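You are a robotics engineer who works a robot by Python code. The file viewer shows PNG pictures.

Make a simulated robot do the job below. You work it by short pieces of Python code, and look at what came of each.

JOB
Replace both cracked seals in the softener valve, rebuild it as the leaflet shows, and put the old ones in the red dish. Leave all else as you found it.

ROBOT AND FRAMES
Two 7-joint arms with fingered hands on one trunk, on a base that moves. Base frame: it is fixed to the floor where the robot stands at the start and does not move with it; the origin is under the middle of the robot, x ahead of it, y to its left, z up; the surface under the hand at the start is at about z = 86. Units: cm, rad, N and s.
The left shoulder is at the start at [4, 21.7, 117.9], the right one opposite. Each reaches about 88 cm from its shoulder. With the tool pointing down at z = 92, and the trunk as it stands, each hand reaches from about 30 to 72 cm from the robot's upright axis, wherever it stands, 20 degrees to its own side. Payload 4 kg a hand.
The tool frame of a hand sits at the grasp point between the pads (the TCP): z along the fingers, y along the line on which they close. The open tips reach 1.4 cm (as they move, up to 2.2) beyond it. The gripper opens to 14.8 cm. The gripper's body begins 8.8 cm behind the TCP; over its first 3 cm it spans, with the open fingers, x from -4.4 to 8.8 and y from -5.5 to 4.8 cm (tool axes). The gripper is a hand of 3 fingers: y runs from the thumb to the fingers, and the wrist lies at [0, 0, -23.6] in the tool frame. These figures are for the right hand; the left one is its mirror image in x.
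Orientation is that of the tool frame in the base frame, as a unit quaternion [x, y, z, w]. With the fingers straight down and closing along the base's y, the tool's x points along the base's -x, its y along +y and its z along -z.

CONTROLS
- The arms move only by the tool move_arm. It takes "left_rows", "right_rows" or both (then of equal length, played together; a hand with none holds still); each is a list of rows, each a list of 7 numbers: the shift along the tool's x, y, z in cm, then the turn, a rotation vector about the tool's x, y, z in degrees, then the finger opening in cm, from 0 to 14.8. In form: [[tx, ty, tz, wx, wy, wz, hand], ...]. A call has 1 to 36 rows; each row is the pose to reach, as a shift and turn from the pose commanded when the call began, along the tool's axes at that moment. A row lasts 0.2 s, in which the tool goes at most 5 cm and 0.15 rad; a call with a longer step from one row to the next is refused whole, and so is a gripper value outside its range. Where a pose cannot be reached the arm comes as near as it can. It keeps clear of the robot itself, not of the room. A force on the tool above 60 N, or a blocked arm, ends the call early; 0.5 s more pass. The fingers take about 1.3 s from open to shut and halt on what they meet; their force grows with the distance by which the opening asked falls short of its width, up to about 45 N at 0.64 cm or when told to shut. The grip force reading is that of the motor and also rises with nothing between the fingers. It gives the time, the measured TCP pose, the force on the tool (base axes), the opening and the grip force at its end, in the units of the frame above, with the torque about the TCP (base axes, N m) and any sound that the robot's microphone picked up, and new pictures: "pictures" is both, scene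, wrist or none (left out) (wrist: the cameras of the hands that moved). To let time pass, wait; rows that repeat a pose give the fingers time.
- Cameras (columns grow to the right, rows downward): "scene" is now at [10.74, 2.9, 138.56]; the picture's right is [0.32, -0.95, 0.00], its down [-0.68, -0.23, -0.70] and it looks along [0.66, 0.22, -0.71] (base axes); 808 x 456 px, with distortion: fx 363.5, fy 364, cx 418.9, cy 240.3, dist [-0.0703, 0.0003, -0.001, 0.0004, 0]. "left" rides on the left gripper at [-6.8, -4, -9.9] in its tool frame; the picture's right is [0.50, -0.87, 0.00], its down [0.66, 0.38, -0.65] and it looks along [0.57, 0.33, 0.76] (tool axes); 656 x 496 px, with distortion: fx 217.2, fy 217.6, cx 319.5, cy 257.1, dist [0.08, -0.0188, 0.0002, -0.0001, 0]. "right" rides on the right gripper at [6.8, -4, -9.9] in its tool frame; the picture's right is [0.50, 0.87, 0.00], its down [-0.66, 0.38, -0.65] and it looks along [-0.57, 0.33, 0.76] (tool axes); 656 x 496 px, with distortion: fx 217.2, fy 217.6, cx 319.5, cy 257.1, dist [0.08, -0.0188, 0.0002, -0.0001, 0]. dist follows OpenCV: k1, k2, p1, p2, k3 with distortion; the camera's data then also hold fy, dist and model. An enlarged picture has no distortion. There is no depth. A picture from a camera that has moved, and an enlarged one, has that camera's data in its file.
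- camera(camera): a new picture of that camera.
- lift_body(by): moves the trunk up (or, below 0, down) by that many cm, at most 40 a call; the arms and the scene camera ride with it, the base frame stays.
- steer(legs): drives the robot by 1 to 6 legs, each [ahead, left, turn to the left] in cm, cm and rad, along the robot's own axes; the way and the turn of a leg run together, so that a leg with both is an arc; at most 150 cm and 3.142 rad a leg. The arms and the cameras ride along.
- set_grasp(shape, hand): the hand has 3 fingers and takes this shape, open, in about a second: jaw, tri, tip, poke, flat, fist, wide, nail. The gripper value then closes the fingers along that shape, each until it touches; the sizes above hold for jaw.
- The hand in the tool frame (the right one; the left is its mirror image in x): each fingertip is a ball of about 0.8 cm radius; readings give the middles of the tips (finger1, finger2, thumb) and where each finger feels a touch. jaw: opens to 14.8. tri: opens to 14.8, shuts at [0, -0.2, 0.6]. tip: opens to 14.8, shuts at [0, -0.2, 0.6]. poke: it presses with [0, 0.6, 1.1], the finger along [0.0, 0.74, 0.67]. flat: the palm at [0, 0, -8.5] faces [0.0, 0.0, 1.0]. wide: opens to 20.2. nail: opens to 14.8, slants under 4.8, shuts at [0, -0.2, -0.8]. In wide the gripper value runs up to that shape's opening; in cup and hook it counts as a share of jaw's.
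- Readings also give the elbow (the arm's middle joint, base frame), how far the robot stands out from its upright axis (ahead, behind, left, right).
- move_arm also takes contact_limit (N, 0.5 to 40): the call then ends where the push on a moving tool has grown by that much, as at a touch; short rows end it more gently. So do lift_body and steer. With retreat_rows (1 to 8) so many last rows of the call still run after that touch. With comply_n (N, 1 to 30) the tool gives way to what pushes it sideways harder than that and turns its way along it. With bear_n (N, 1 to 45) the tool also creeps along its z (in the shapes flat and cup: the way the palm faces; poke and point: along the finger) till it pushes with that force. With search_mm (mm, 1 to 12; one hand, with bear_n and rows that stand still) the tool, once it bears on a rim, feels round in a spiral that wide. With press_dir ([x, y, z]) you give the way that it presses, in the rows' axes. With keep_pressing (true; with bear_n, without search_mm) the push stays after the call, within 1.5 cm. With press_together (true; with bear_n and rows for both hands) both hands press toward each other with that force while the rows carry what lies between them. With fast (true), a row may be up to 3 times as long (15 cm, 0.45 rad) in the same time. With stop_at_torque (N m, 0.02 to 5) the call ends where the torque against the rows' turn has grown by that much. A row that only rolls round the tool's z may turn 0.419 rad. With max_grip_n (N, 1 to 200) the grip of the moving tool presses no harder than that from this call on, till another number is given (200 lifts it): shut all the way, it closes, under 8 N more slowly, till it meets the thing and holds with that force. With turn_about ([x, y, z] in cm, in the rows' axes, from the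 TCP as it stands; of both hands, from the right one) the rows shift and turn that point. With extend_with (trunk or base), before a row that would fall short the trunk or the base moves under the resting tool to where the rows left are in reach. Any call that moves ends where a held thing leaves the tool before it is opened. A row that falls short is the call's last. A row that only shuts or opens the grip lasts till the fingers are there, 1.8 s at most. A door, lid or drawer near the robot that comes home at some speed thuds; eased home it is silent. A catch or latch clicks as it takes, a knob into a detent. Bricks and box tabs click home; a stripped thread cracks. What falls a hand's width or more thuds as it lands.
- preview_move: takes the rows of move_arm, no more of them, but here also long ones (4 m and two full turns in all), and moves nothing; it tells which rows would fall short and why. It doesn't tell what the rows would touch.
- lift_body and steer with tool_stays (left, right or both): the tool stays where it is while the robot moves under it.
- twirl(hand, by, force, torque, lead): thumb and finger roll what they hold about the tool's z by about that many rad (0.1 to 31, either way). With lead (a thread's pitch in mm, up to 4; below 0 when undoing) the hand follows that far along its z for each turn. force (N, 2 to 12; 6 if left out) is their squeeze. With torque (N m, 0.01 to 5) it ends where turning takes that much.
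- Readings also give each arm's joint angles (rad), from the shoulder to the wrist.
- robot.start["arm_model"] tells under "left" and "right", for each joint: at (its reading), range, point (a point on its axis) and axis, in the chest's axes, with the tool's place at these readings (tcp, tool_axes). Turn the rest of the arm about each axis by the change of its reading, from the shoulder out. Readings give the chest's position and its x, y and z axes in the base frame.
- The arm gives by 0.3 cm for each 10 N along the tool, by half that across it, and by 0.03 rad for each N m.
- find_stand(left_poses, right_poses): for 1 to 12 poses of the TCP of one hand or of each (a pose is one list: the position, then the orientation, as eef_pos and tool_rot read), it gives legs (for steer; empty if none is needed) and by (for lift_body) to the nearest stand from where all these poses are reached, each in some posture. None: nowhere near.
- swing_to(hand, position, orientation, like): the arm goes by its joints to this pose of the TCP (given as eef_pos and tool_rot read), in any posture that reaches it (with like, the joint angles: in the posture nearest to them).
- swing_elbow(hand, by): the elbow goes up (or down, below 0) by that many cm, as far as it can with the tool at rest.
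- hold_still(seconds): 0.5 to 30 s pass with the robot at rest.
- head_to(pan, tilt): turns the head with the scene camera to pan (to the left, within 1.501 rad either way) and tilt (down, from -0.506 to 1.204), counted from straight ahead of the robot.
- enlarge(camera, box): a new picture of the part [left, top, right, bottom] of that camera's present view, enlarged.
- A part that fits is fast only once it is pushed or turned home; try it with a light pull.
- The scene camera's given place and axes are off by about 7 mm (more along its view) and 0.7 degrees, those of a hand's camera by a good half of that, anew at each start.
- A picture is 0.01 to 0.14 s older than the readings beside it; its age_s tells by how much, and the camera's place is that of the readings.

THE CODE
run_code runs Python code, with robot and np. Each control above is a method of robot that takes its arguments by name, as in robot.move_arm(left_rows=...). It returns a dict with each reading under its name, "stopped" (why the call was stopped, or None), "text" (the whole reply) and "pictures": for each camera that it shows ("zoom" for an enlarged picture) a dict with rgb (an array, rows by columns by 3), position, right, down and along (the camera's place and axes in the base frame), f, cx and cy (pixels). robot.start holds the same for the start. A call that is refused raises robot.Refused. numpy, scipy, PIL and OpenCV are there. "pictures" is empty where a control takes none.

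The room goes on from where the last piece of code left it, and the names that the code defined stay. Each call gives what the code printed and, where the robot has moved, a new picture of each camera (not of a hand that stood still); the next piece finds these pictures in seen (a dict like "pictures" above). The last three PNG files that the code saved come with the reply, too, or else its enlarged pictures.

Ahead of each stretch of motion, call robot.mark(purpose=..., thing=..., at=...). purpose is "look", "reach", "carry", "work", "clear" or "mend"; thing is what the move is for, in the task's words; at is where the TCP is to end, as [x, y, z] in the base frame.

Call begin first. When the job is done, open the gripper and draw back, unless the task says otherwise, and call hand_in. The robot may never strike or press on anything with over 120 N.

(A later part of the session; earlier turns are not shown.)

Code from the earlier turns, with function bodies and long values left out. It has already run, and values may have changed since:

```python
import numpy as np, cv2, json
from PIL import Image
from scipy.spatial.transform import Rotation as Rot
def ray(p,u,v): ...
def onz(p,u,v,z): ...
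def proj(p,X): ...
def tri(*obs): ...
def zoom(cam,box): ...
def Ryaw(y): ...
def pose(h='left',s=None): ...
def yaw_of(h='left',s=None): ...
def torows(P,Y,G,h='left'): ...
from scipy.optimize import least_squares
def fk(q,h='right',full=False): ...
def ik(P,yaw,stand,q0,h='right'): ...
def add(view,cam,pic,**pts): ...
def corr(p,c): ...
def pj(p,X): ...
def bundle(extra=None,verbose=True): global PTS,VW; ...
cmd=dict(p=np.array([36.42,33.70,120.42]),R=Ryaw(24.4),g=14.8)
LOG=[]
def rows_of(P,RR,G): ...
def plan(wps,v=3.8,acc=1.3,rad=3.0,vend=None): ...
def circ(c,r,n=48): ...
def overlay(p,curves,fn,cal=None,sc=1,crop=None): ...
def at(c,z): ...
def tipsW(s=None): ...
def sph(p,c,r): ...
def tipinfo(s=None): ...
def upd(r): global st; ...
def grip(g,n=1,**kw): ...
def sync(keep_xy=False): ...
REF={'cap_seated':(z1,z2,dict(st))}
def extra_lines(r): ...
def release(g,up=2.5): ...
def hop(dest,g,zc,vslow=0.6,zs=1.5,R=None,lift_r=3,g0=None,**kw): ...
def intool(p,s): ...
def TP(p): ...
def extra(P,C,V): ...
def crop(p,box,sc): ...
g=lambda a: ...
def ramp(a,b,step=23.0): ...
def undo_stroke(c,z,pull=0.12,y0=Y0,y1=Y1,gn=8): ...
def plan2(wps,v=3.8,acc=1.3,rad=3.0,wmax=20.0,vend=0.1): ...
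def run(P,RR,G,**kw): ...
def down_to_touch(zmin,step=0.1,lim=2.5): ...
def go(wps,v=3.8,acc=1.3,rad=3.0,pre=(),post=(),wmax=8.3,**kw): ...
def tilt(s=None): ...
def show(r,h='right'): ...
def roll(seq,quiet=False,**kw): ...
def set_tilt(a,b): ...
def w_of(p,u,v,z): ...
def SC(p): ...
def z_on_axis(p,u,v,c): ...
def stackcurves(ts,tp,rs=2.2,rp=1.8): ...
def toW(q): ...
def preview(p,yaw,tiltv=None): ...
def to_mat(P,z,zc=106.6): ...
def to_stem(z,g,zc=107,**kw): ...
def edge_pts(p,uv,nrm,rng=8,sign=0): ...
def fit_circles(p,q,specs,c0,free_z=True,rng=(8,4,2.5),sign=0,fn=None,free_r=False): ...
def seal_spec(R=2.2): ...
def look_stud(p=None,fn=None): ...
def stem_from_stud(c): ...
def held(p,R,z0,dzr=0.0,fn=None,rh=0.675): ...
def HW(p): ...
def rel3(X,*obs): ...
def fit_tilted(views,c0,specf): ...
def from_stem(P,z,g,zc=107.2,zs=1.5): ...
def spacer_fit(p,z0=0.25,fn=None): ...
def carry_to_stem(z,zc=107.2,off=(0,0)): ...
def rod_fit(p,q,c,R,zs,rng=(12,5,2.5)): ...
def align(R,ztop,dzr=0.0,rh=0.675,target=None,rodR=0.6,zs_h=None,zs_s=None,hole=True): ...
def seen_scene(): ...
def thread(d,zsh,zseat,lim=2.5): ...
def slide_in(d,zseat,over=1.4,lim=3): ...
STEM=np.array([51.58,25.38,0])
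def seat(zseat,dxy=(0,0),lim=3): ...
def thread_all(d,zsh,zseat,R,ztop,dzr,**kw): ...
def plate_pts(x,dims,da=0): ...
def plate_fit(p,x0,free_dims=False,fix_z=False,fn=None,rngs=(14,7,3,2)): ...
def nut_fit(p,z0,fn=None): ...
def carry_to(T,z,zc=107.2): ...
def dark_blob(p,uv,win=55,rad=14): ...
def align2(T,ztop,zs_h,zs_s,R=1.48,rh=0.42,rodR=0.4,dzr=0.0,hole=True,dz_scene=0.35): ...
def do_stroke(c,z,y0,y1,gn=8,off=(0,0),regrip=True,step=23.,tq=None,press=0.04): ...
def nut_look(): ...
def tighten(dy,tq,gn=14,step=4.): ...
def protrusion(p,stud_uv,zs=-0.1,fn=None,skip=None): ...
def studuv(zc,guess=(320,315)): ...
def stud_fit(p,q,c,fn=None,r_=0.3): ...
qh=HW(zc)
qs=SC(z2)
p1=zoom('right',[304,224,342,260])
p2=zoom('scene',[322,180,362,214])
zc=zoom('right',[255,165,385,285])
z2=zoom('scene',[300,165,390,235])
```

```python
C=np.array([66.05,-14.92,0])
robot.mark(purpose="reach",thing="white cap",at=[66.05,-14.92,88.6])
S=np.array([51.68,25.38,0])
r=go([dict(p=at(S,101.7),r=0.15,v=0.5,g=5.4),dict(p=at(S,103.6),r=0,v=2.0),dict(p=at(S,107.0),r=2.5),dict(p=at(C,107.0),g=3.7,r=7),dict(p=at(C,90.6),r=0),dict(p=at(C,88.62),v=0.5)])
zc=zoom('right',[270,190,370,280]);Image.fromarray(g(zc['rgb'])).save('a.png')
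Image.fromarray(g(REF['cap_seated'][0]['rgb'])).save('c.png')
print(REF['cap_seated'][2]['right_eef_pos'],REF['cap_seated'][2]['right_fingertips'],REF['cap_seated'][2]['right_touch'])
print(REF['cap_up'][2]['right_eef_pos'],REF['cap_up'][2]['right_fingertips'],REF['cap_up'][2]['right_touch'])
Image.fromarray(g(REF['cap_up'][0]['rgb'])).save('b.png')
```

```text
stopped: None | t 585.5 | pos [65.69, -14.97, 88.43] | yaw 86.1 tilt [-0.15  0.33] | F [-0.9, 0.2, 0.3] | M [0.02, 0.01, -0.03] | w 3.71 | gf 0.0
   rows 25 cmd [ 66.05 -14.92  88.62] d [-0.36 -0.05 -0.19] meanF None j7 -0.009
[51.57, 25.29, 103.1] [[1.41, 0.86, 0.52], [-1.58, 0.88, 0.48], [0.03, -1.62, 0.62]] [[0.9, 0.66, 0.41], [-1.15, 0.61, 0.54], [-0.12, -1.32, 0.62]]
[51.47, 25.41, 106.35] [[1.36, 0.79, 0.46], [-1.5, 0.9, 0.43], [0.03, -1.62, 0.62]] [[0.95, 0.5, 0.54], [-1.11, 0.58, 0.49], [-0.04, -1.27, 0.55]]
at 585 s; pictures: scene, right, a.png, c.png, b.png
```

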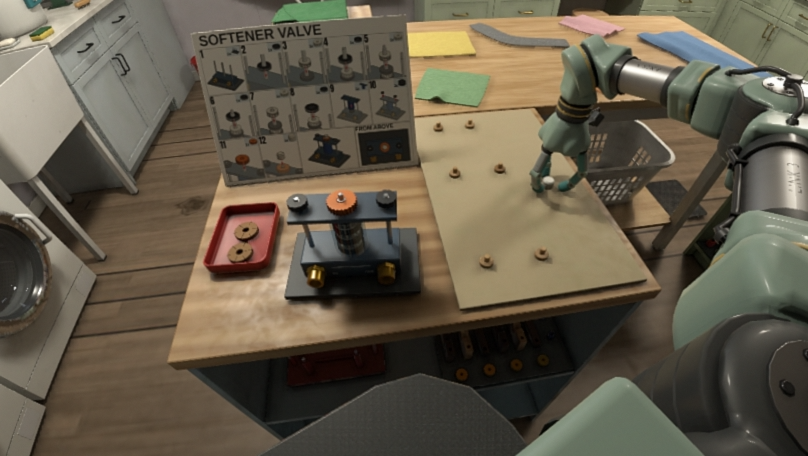

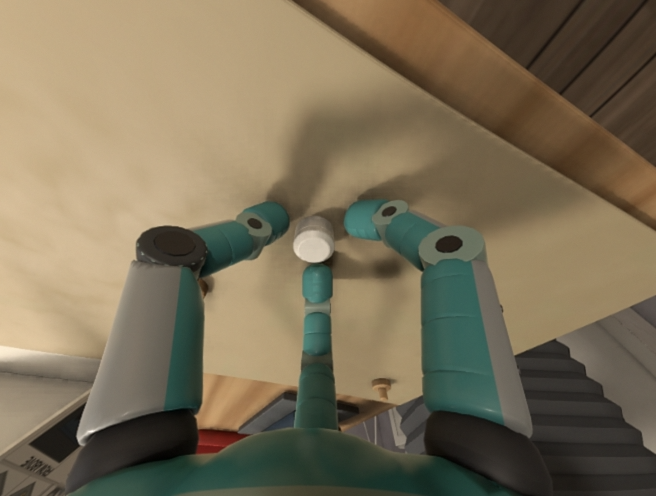

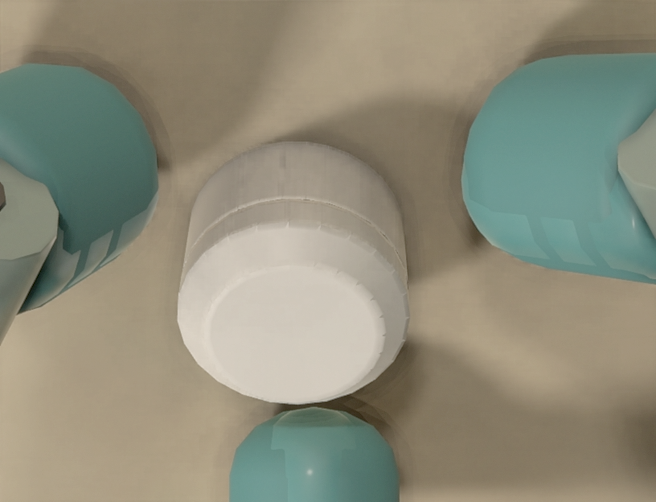

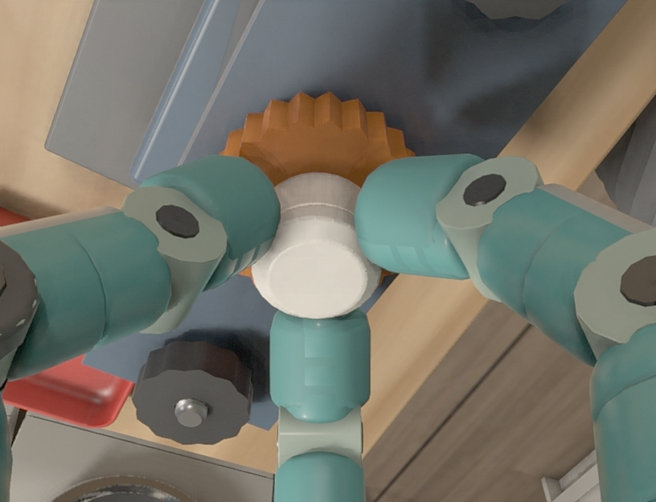

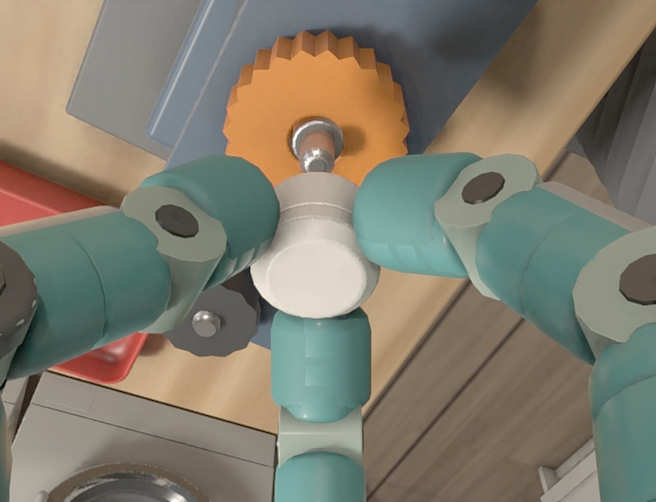

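```python
def capfit(p,uv,z0,fn=None,arcs=None):
    q=TP(p);c0=onz(q,*uv,z0)
    spec=[(0.85,0,np.arange(0,360,7.5))]
    c,k,e=fit_circles(p,q,spec,c0,free_z=False,free_r=True,rng=(10,6,3),fn=fn);return c,k*0.85,e
for z0 in (-0.3,-0.1,0.1,0.3):
    print(z0,'now',capfit(zc,(296,328),z0,'a.png'),'ref',capfit(REF['cap_seated'][0],(313,274),z0,'b.png'))
```

```text
-0.3 now (array([-0.07, -0.1 , -0.3 ]), np.float64(0.8936437396543675), 0.9101961024454769) ref (array([ 0.01, -0.02, -0.3 ]), np.float64(0.9173476170051978), 0.7612264662872688)
-0.1 now (array([-0.21, -0.02, -0.1 ]), np.float64(0.9114345319426792), 0.8960338153178607) ref (array([-0.14,  0.06, -0.1 ]), np.float64(0.9331498026814101), 0.6737728226226256)
0.1 now (array([-0.4 ,  0.05,  0.1 ]), np.float64(0.9627312066726966), 1.056261602265204) ref (array([-0.28,  0.14,  0.1 ]), np.float64(0.9468790606470454), 0.6823666814117784)
0.3 now (array([-0.5 ,  0.14,  0.3 ]), np.float64(0.9488649224861762), 1.0392873202486523) ref (array([-0.43,  0.22,  0.3 ]), np.float64(0.9655026534173251), 0.6812819054241562)
at 585 s; pictures: a.png, b.png
```

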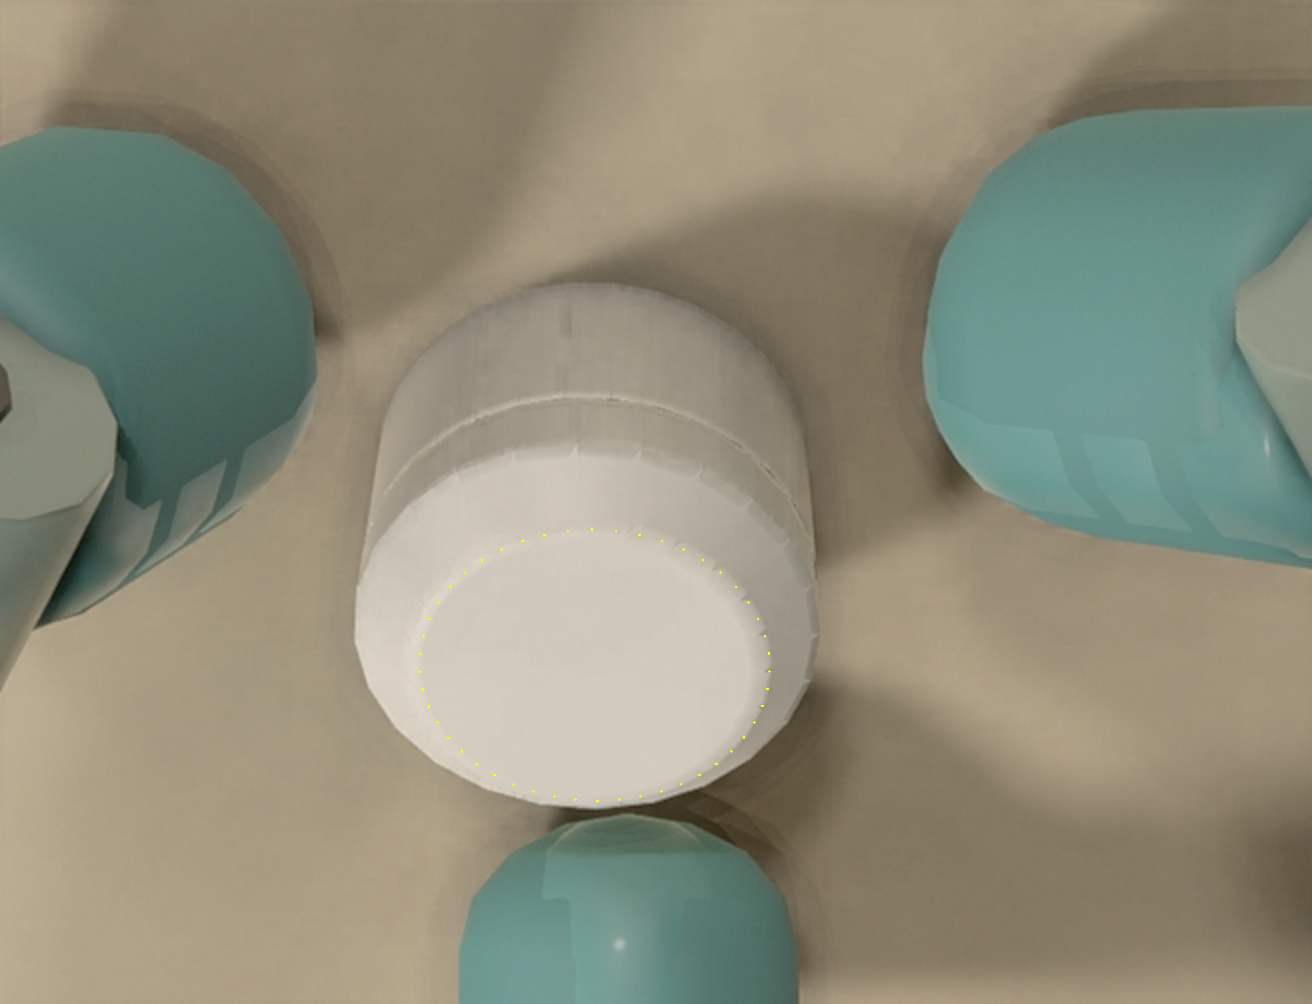

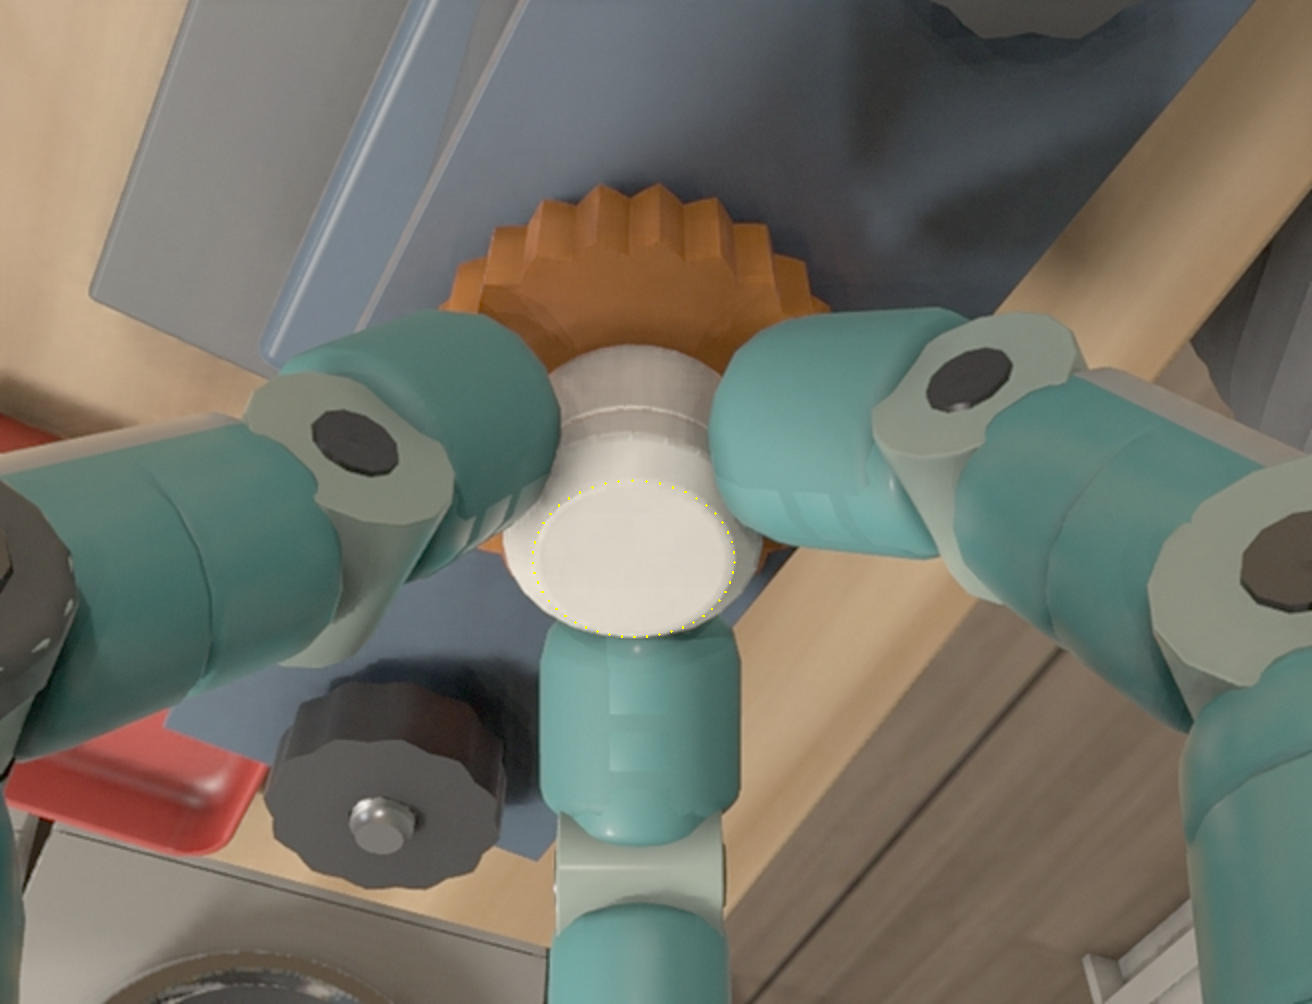

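```python
P=cmd['p']+[0.06,0.07,0.06]
r=roll([(P,86,0),(P,86,0),(P,86,0)],max_grip_n=20);tipinfo()
zc=zoom('right',[270,190,370,280]);Image.fromarray(g(zc['rgb'])).save('c.png')
if 1.4<r['right_grip_width']<2.8 and len(r['right_touch'])==3:
    robot.mark(purpose="carry",thing="white cap",at=[51.56,25.38,103.1])
    T=np.array([51.66,25.33,0])
    r=go([dict(p=cmd['p']+[0,0,2.0],v=1.0,r=0),dict(p=at(cmd['p'],107.6),r=7),dict(p=at(T,107.6),r=1.6),dict(p=at(T,106.0),v=1.0,r=0),dict(p=at(T,105.5),v=0.25)])
    tipinfo()
    zc=zoom('right',[270,175,370,275]);Image.fromarray(g(zc['rgb'])).save('a.png')
    z2=zoom('scene',[312,168,372,214]);Image.fromarray(g(z2['rgb'])).save('b.png')
```

```text
stopped: None | t 586.6 | pos [65.88, -14.88, 88.48] | yaw 86.1 tilt [-0.15  0.33] | F [0.2, 0.6, 0.3] | M [-0.02, -0.01, 0.02] | w 1.76 | gf 19.3
   rows 3 cmd [ 66.11 -14.85  88.68] d [-0.23 -0.03 -0.2 ] meanF [0.07, 0.28, 0.3] j7 -0.01
   tips [[1.61, 0.84, 0.42], [-1.56, 0.98, 0.41], [-0.02, -1.39, 0.6]] centre tool [-0.    0.31] dia 1.79 world [ 65.57 -14.85  88.  ] {'right_touch': [[1.13, 0.57, 0.4], [-1.05, 0.75, 0.49], [-0.14, -0.9, 0.54]]}
stopped: None | t 592.3 | pos [51.38, 25.32, 105.71] | yaw 86.1 tilt [-0.16  0.17] | F [-0.8, -0.2, 0.1] | M [0.0, -0.03, 0.01] | w 1.9 | gf 19.9
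   rows 23 cmd [ 51.66  25.33 105.5 ] d [-0.28 -0.01  0.21] meanF None j7 0.942
   tips [[1.39, 0.85, 0.53], [-1.56, 0.98, 0.41], [-0.03, -1.29, 0.56]] centre tool [-0.11  0.31] dia 1.6 world [ 51.08  25.45 105.21] {'right_touch': [[1.01, 0.7, 0.41], [-1.13, 0.78, 0.32], [-0.05, -0.83, 0.32]]}
at 592 s; pictures: scene, right, c.png, a.png, b.png
```

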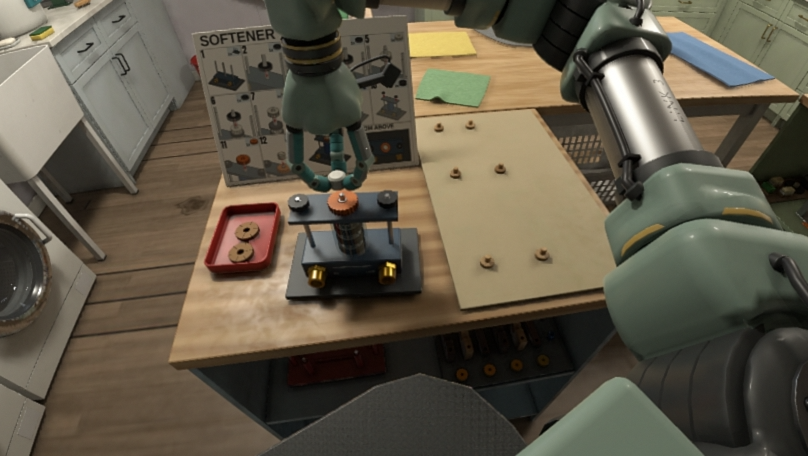

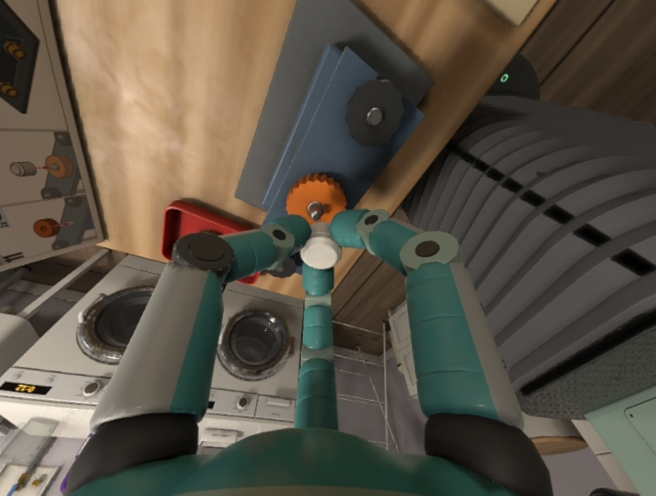

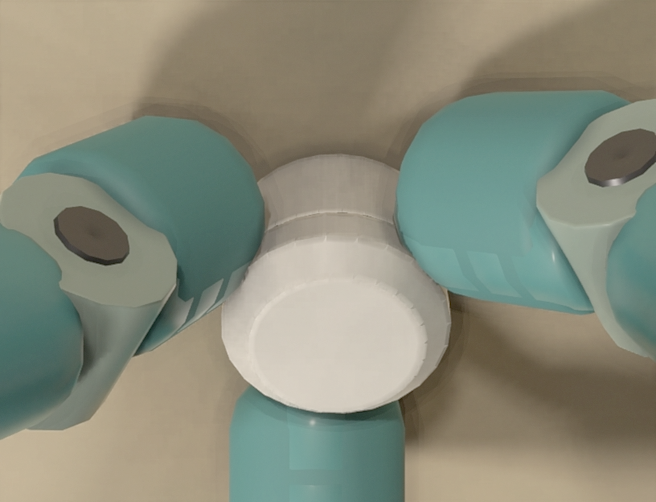

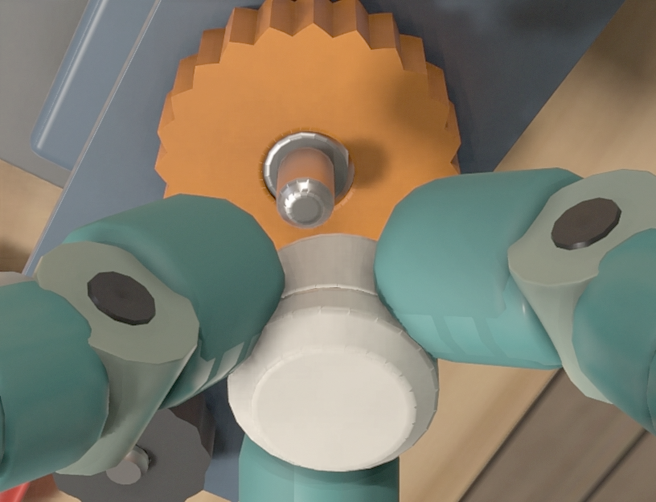

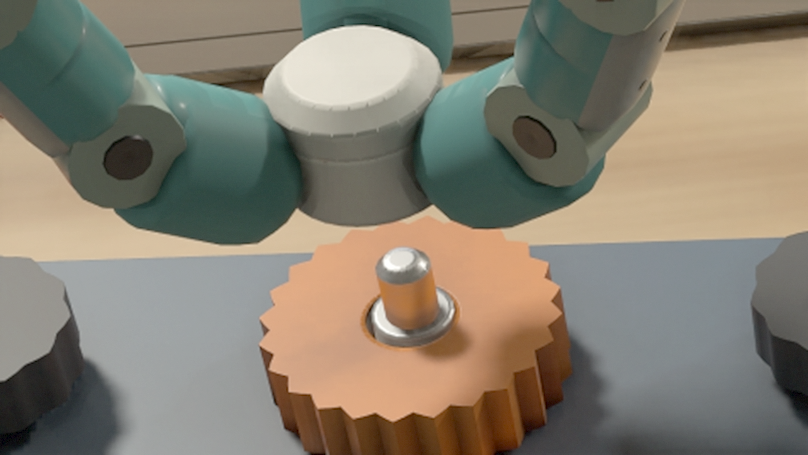

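```python
def shifted(q,uv,X):
    """move the camera so that the point X falls on the pixel uv"""
    q=dict(q);o,d=ray(q,*uv);d=d/np.linalg.norm(d);v=X-o;q['position']=q['position']+(v-d*(v@d));return q
def tip_uv(p,q,uv,r_=0.2):
    c,k,e=fit_circles(p,q,[(r_,0,np.arange(0,360,10.))],onz(q,*uv,102.38),free_z=False,free_r=True,rng=(5,3,2));print('tip',c,k,e,pj(q,c));return pj(q,c)
ph=zoom('right',[292,190,350,276]);ps=zoom('scene',[320,166,360,206])
Image.fromarray(g(ph['rgb'])).save('a.png');Image.fromarray(g(ps['rgb'])).save('b.png')
print(ph['rgb'].shape,ps['rgb'].shape)
print(rel3(at(STEM,104),(HW(zc),(305,207),(335,402)),(SC(z2),(401,259),(352,67))))
```

```text
(502, 656, 3) (455, 808, 3)
(array([-0.52,  0.04,  3.97]), array([ 0.26, -0.33, -0.41, -0.19]))
at 592 s; pictures: a.png, b.png
```

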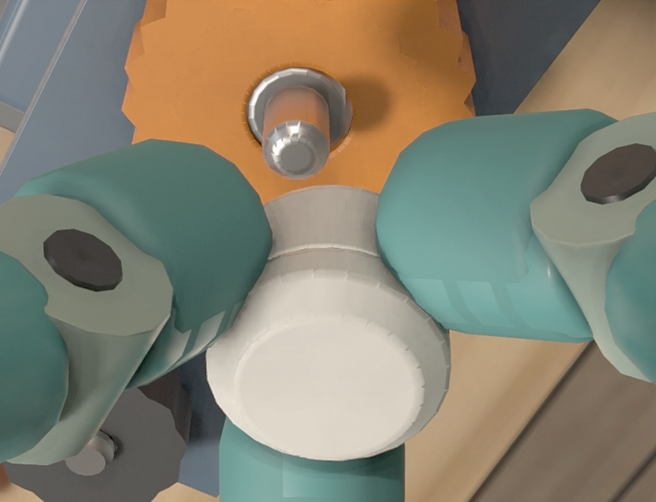

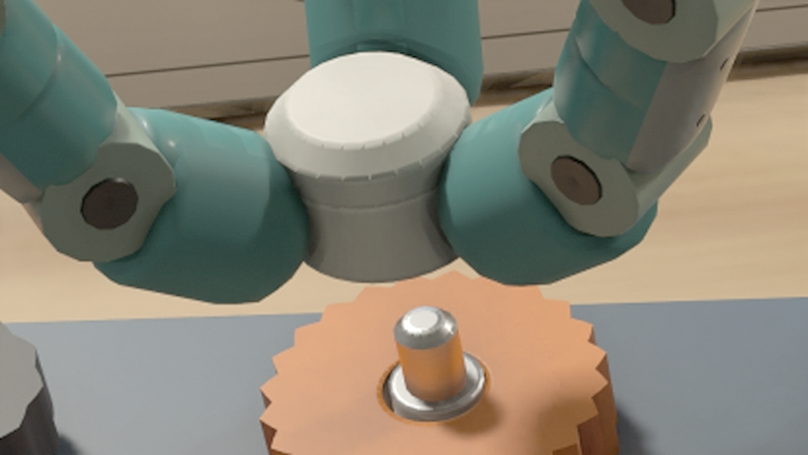

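```python
TIP=at(STEM,102.38)
def cap_pts(x,cam,q,da=0):
    # x: bottom centre(3), tilt(2), R, rtop, h_top, h_shoulder, h_groove
    Rm=Rot.from_rotvec([x[3],x[4],0]);ac=np.degrees(np.arctan2(*(q['position']-TIP)[[1,0]]))
    if cam=='right': sp=[(x[5],0,np.arange(-24,25,2.)),(x[5],x[9],np.arange(-24,25,3.)),(x[5],x[8],np.r_[np.arange(-40,41,5.),np.arange(75,140,3.),np.arange(222,286,3.)]),(x[6],x[7],np.r_[np.arange(-130,131,5.)])]
    else: sp=[(x[5],0,np.arange(-50,51,2.5)),(x[5],x[9],np.arange(-44,45,4.)),(x[5],x[8],np.r_[np.arange(-80,81,5.),np.arange(85,125,3.),np.arange(235,276,3.)]),(x[6],x[7],np.r_[np.arange(-120,121,6.),np.arange(150,211,4.)])]
    return x[:3]+Rm.apply(np.vstack([np.c_[r_*np.cos(np.radians(a+ac)+da),r_*np.sin(np.radians(a+ac)+da),z+0*a] for r_,z,a in sp]))
def cap_fit(obs,x0,rngs=(10,6,4,3),wd=30):
    x=np.array(x0,float)
    for rg in rngs:
        E=[]
        for cam,p,q in obs:
            uv=pj(q,cap_pts(x,cam,q));tn=pj(q,cap_pts(x,cam,q,1e-3))-uv;tn/=np.linalg.norm(tn,axis=1)[:,None];n=np.c_[tn[:,1],-tn[:,0]]
            e,w=edge_pts(p,uv,n,rg);E.append((e,n))
        f=lambda y:np.r_[np.concatenate([((pj(q,cap_pts(y,cam,q))-e)*n).sum(1) for (cam,p,q),(e,n) in zip(obs,E)]),wd*(y[5:]-np.array(x0)[5:])]
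        s=least_squares(f,x,loss='cauchy',f_scale=1.0);x=s.x
    ims=[]
    for cam,p,q in obs:
        pg=dict(p);pg.update({a:q[a] for a in ('position','right','down','along')});pg['rgb']=g(p['rgb']);overlay(pg,[cap_pts(x,cam,q)],'t.png',None,1);ims.append(np.array(Image.open('t.png')))
    import os;os.remove('t.png');H=min(i.shape[0] for i in ims);Image.fromarray(np.hstack([i[:H] for i in ims])).save('a.png')
    print('bottom-tip',np.round(x[:3]-TIP,3),'tilt',np.degrees(x[3:5]),'dims',x[5:],'res',np.median(np.abs(s.fun)));return x
qh=shifted(HW(ph),(294,156),TIP);qs=shifted(SC(ps),(422,320),TIP)
def tri2(*obs):
    A=np.zeros((3,3));b=np.zeros(3)
    for q,uv in obs:
        o,d=ray(q,*uv);d=d/np.linalg.norm(d);M=np.eye(3)-np.outer(d,d);A+=M;b+=M@o
    X=np.linalg.solve(A,b);return X,[pj(q,X)-uv for q,uv in obs]
top,res=tri2((qh,(330,387)),(qs,(365,101)));print(top-TIP,res)
x0=[*(top-[0,0,1.9]),0,0,1.15,0.9,1.9,1.6,1.15]
for cam,p,q in [('right',ph,qh),('scene',ps,qs)]:
    pg=dict(p);pg.update({a:q[a] for a in ('position','right','down','along')});pg['rgb']=g(p['rgb']);overlay(pg,[cap_pts(np.array(x0),cam,q)],'b.png' if cam=='right' else 'c.png',None,1)
xc=cap_fit([('right',ph,qh),('scene',ps,qs)],x0,wd=3)
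```

```text
[-0.48  0.06  3.87] [array([ 0.6 , -0.78]), array([-0.74, -0.43])]
bottom-tip [-0.51  0.07  2.11] tilt [-0.16  1.62] dims [1.21 0.92 1.78 1.52 1.12] res 0.7092470334775002
at 592 s; pictures: b.png, c.png, a.png
```

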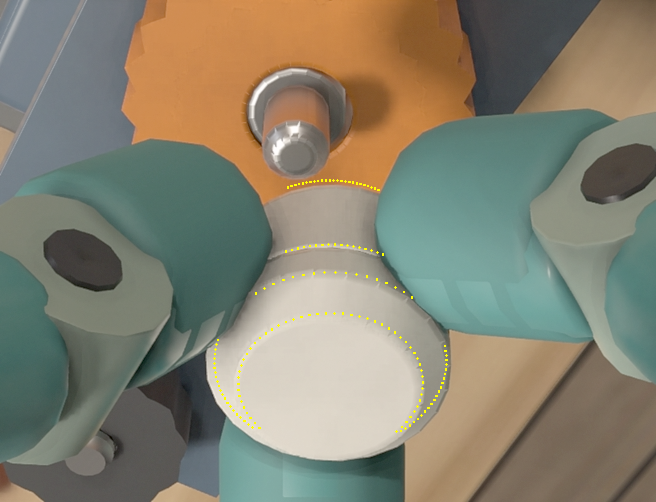

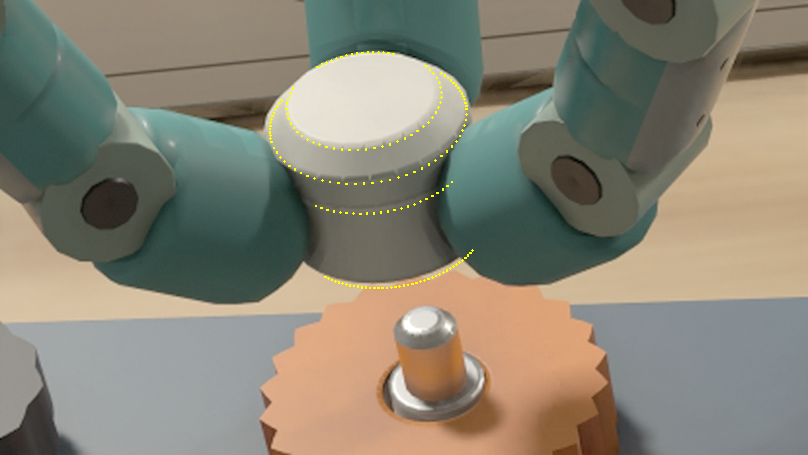

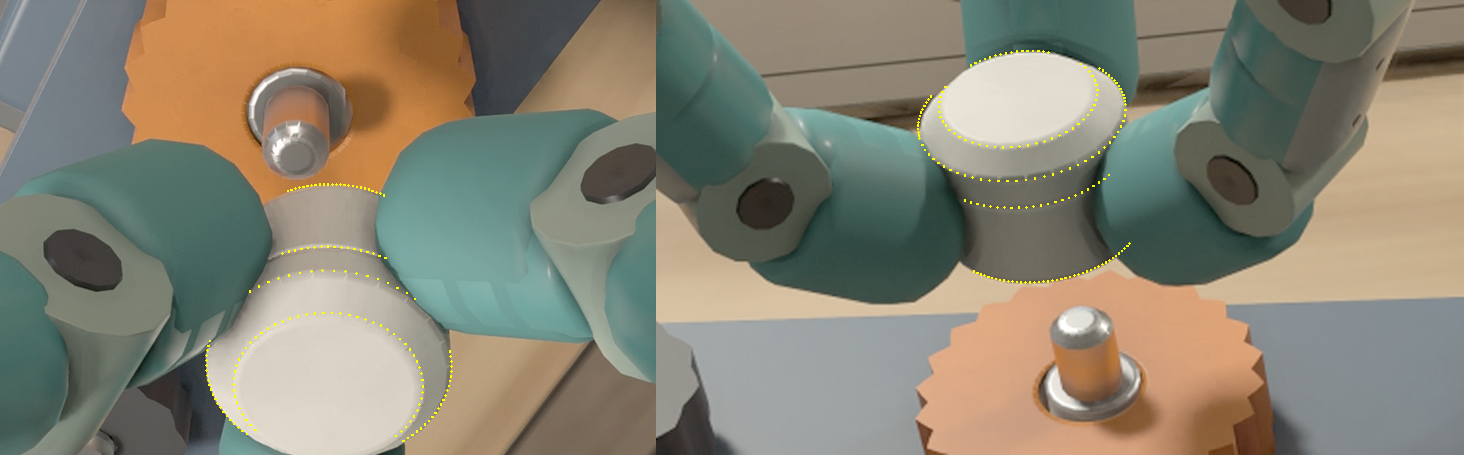

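```python
P=cmd['p']+[0.51,-0.07,0]
r=go([dict(p=at(P,cmd['p'][2]-1.0),r=0.4,v=0.5),dict(p=at(P,cmd['p'][2]-1.7),v=0.3)])
ph2=zoom('right',[292,190,350,276]);ps2=zoom('scene',[320,166,360,206])
Image.fromarray(g(ph2['rgb'])).save('a.png');Image.fromarray(g(ps2['rgb'])).save('b.png')
ph_prev,ps_prev,qh_prev,qs_prev=ph,ps,qh,qs
```

```text
stopped: None | t 593.8 | pos [52.14, 25.1, 103.8] | yaw 86.1 tilt [-0.16  0.17] | F [-0.1, -0.6, 0.1] | M [0.01, -0.02, -0.02] | w 1.95 | gf 20.6
   rows 5 cmd [ 52.17  25.26 103.8 ] d [-0.03 -0.16  0.  ] meanF None j7 0.948
at 594 s; pictures: scene, right, a.png, b.png
```

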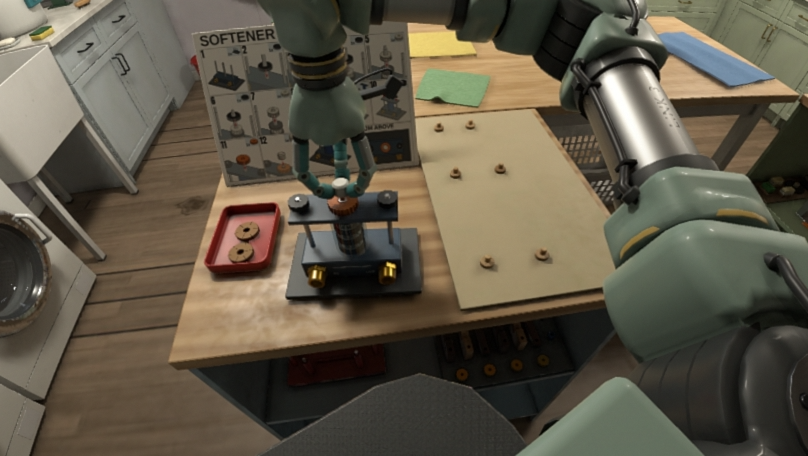

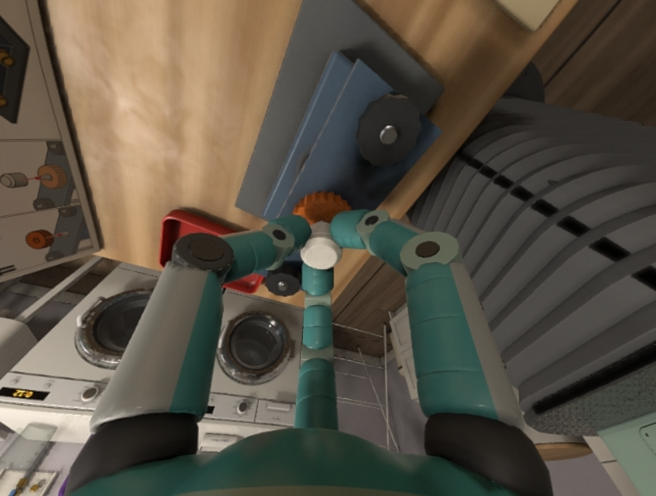

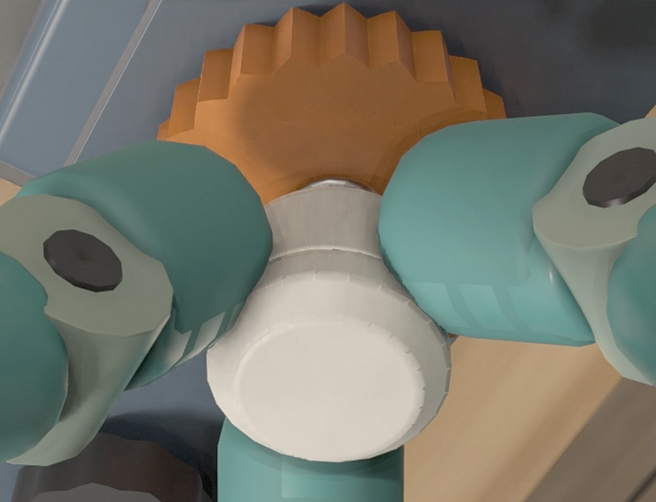

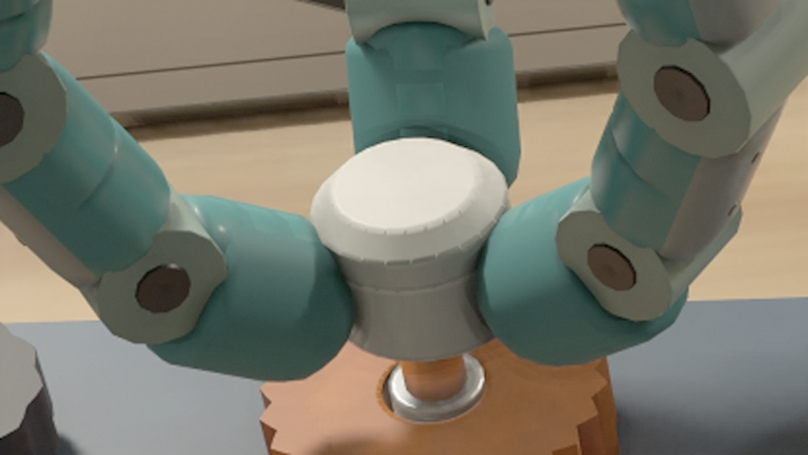

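```python
zn=zoom('right',[270,175,370,275]);Image.fromarray(g(zn['rgb'])).save('c.png')
import cv2
def big(p,box,k=3):
    return cv2.resize(g(p['rgb'])[box[1]:box[3],box[0]:box[2]],None,fx=k,fy=k,interpolation=cv2.INTER_CUBIC)
Image.fromarray(np.vstack([big(zc,[170,0,470,130]),big(zn,[190,70,490,200])])).save('b.png')
# scene: shift between the two pictures from the static gear
a=cv2.cvtColor(ps_prev['rgb'],cv2.COLOR_RGB2GRAY);b=cv2.cvtColor(ps2['rgb'],cv2.COLOR_RGB2GRAY)
m=cv2.matchTemplate(b[375:455,360:500],a[385:445,372:488],cv2.TM_CCOEFF_NORMED);print(cv2.minMaxLoc(m),'expect (12,10)')
```

```text
(-0.05797337368130684, 0.7680575847625732, (24, 2), (11, 10)) expect (12,10)
at 594 s; pictures: c.png, b.png
```

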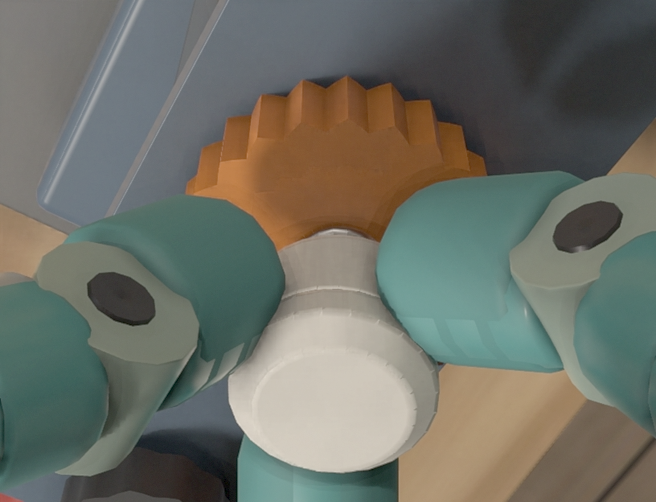

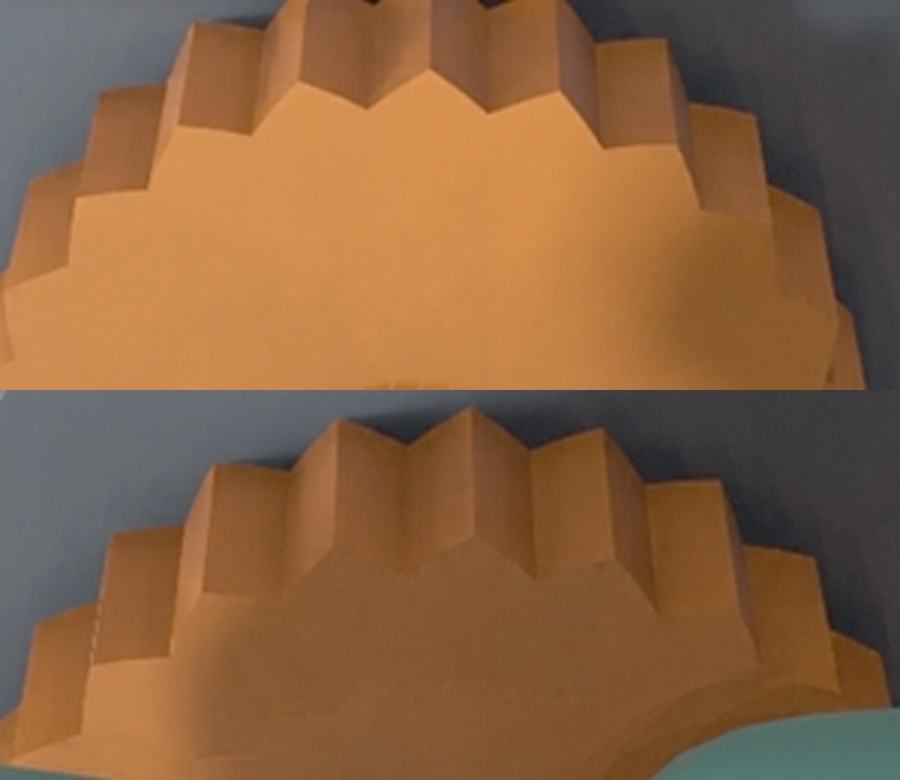

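```python
def withpose(p,q):
    o=dict(TP(p));o.update({a:q[a] for a in ('position','right','down','along')});return o
qp=withpose(zc,qh_prev)
A_=np.array([(78,199),(181,126),(301,82),(429,69),(557,92),(676,145)])/3+[170,0]-0.33
B_=(np.array([(91,664),(204,592),(336,545),(475,537),(611,559),(742,614)])-[0,390])/3+[190,70]-0.33
X=np.array([onz(qp,*a,101.3) for a in A_]);print(np.linalg.norm((X-TIP)[:,:2],axis=1))
qn=withpose(zn,qh_prev)
def f(t):
    q=dict(qn);q['position']=qn['position']+t;return (pj(q,X)-B_).ravel()
s=least_squares(f,[0.5,-0.1,-1.7]);print('hand moved',s.x,s.fun)
qh2=withpose(ph2,qh_prev);qh2['position']=qh2['position']+s.x
qs2=shifted(SC(ps2),(421.3,320),TIP)
x0=xc.copy();x0[:3]+=s.x
top,res=tri2((qh2,(329,388)),(qs2,(409,186)));print(top-TIP,res)
x0[:3]=top-[0.04,0,1.78]
xc2=cap_fit([('right',ph2,qh2),('scene',ps2,qs2)],x0,wd=30)
```

```text
[2.14 2.14 2.15 2.17 2.18 2.2 ]
hand moved [ 0.58 -0.18 -1.89] [ 0.13  0.99  0.1   0.18 -0.22  0.86 -0.15 -0.9   0.63 -0.41 -0.49 -0.71]
[ 0.13 -0.17  2.05] [array([ 0.66, -0.82]), array([-0.75, -0.44])]
bottom-tip [ 0.09 -0.14  0.28] tilt [-0.    1.37] dims [1.2  0.92 1.8  1.52 1.13] res 0.6707872797918446
at 594 s; pictures: a.png
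```

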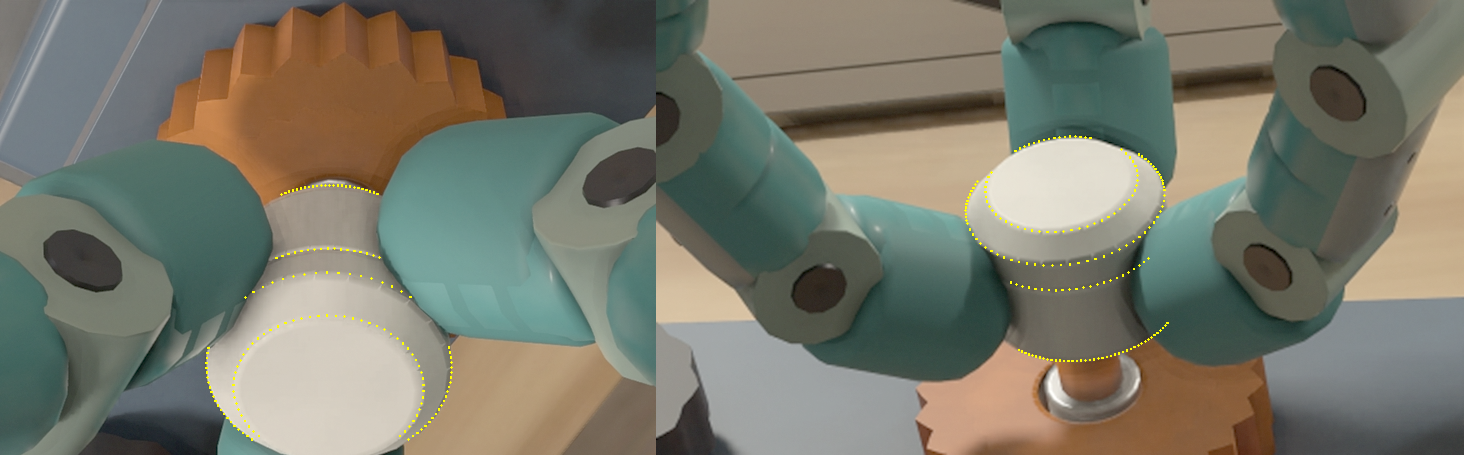

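```python
robot.mark(purpose="work",thing="white cap",at=[52.08,25.39,102.56])
P=cmd['p']+[-0.09,0.13,0]
seq=[(at(P,z),86,0) for z in [103.76,103.68]+list(np.arange(103.58,102.45,-0.1))]
r=roll(seq,contact_limit=4)
if r['stopped']: sync(True)
tipinfo()
ph3=zoom('right',[292,190,350,276]);ps3=zoom('scene',[320,172,360,212])
Image.fromarray(g(ph3['rgb'])).save('a.png');Image.fromarray(g(ps3['rgb'])).save('b.png')
```

```text
stopped: stopped in row 14 (right hand): the forc | t 597.5 | pos [51.97, 25.34, 102.64] | yaw 86.1 tilt [-0.16  0.17] | F [-1.7, -0.7, 1.4] | M [-0.01, 0.03, 0.03] | w 1.85 | gf 19.9
   rows 14 cmd [ 52.08  25.39 102.48] d [-0.11 -0.05  0.16] meanF None j7 0.962
   >> ["stopped in row 14 (right hand): the force on the tool changed by as much as was asked; the commanded pose now lies on the row's line, as far along as the tool got"]
   tips [[1.39, 0.85, 0.53], [-1.52, 1.01, 0.4], [0.06, -1.17, 0.47]] centre tool [-0.1   0.38] dia 1.52 world [ 51.6   25.46 102.17] {'right_touch': [[0.98, 0.68, 0.36], [-1.08, 0.83, 0.32], [-0.06, -0.82, 0.32]]}
at 597 s; pictures: scene, right, a.png, b.png
```

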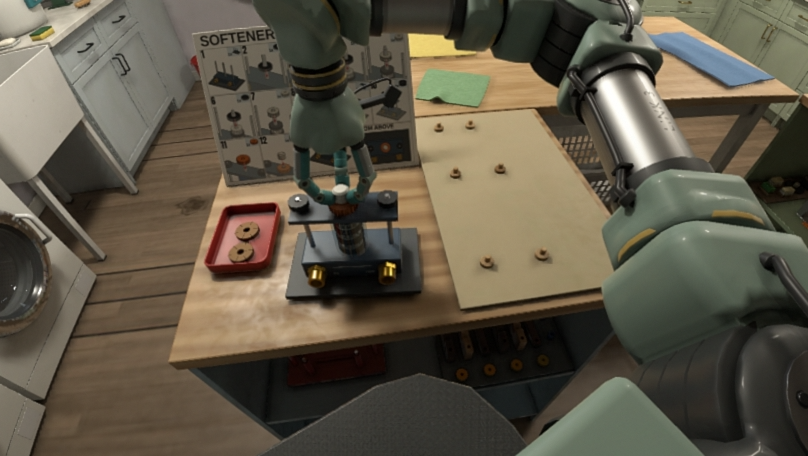

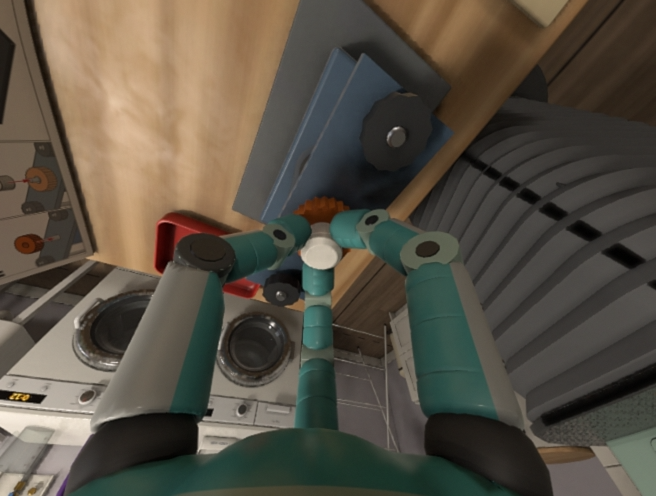

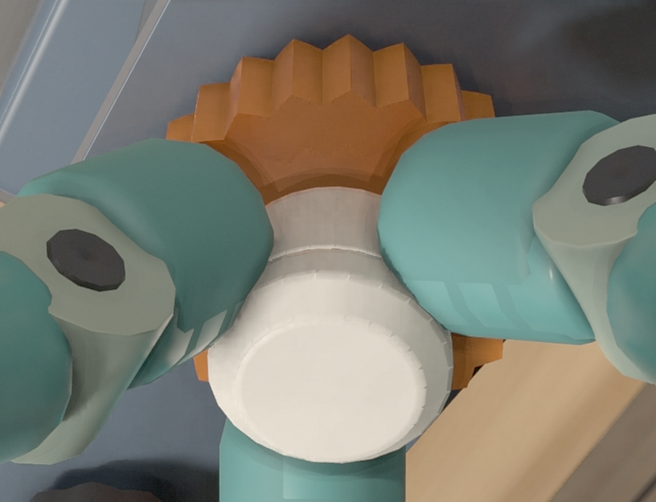

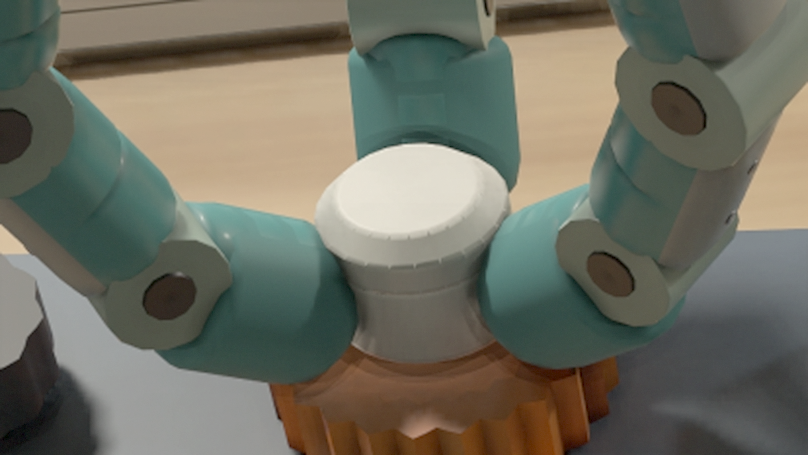

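```python
print(r['text'][-700:])
dq=qs2['position']-SC(ps2)['position']
qs3=SC(ps3);qs3['position']=qs3['position']+dq
def top_z(p,q,uv,fn=None):
    X=z_on_axis(q,*uv,TIP) if False else None
    o,d=ray(q,*uv);t=np.dot(TIP[:2]-o[:2],d[:2])/np.dot(d[:2],d[:2]);return o+t*d
print('top',top_z(ps3,qs3,(413,190))-TIP)
for i,(p_,y_,s_) in enumerate(LOG[:14]):
    print(i,p_,s_['time_s'],s_['right_eef_pos'],s_['right_ft_force'],s_['right_grip_width'],s_['right_grip_force'],(s_['stopped'] or '')[:50],{k:v for k,v in s_.items() if 'sound' in k or 'hear' in k})
print(len(REF['cap_seated']),[type(x) for x in REF['cap_seated']])
```

```text
.47]]
right_touch: [[0.98, 0.68, 0.36], [-1.08, 0.83, 0.32], [-0.06, -0.82, 0.32]]
right_joint angles: [1.763, 0.639, -1.552, 1.778, -2.079, 2.046, 0.962]
right_elbow: [49.02, -2.67, 123.06]
right joints allow a turn about the tool's z of: [2.443, -4.014]
trunk travel left (down, up): [-34.3, 16.3]
robot x, y, heading: [0.76, 20.57, 0.426]
stands out: [54.6, 27.6, 53.1, 47.4]
chest position: [0.74, 20.62, 117.13]
chest axes: [[0.9096, 0.4154, -0.0033], [-0.4154, 0.9096, -0.0006], [0.0028, 0.0019, 1.0]]
head pan, tilt: [-0.55, 0.85]
stopped in row 14 (right hand): the force on the tool changed by as much as was asked; the commanded pose now lies on the row's line, as far along as the tool got
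top [ 0.01 -0.05  0.99]
0 [ 51.5  25.4 107.5] 8.5 [51.31, 25.28, 107.75] [0.1, 0.3, 0.4] 4.91 0.1  {}
1 [ 51.63  25.36 102.85] 10.9 [51.71, 25.31, 102.65] [0.3, 0.0, -0.3] 3.59 0.1  {}
2 [ 51.63  25.36 102.85] 12.1 [51.7, 25.33, 102.7] [1.1, -0.1, 1.2] 2.36 20.7  {}
3 [ 51.55  25.35 103.08] 14.6 [51.57, 25.29, 103.1] [0.8, -0.9, -0.6] 2.0 13.8  {}
4 [ 51.56  25.32 106.29] 16.4 [51.47, 25.41, 106.35] [0.6, 0.1, -0.2] 2.04 13.6  {'heard': 'pop'}
5 [ 66.  -15.   89.2] 20.7 [65.79, -14.78, 89.11] [-0.3, -1.1, -0.2] 2.0 16.3  {}
6 [ 66.  -15.   87.4] 22.9 [65.99, -14.98, 88.6] [-0.6, -0.7, 1.0] 2.0 18.0 stopped in row 8 (right hand): the force on the to {}
7 [ 66.  -15.   88.6] 24.1 [65.98, -15.0, 88.58] [0.5, -0.1, 0.2] 3.54 0.0  {}
8 [ 51.5   25.42 103.  ] 29.0 [51.32, 25.43, 103.07] [-0.5, -0.3, 0.8] 5.44 0.1  {}
9 [ 51.5   25.42 101.7 ] 30.5 [51.41, 25.44, 101.82] [-0.2, -0.4, -0.1] 5.44 0.1  {}
10 [ 51.53  25.42 101.6 ] 31.8 [51.42, 25.48, 101.63] [-0.4, 0.2, -0.7] 3.79 6.7  {}
11 [ 51.53  25.42 105.  ] 33.4 [51.57, 25.52, 105.02] [-0.2, 0.0, 0.4] 3.87 6.2  {}
12 [66.  -1.5 88.8] 37.4 [65.66, -1.47, 88.74] [-1.0, 0.7, 0.6] 3.88 9.2  {}
13 [66.  -1.5 87.9] 39.4 [66.02, -1.36, 88.44] [-0.3, 0.2, 0.1] 3.92 9.8 stopped in row 8 (right hand): the force on the to {}
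3 [<class 'dict'>, <class 'dict'>, <class 'dict'>]
at 597 s; pictures: none, as the robot has not moved
```

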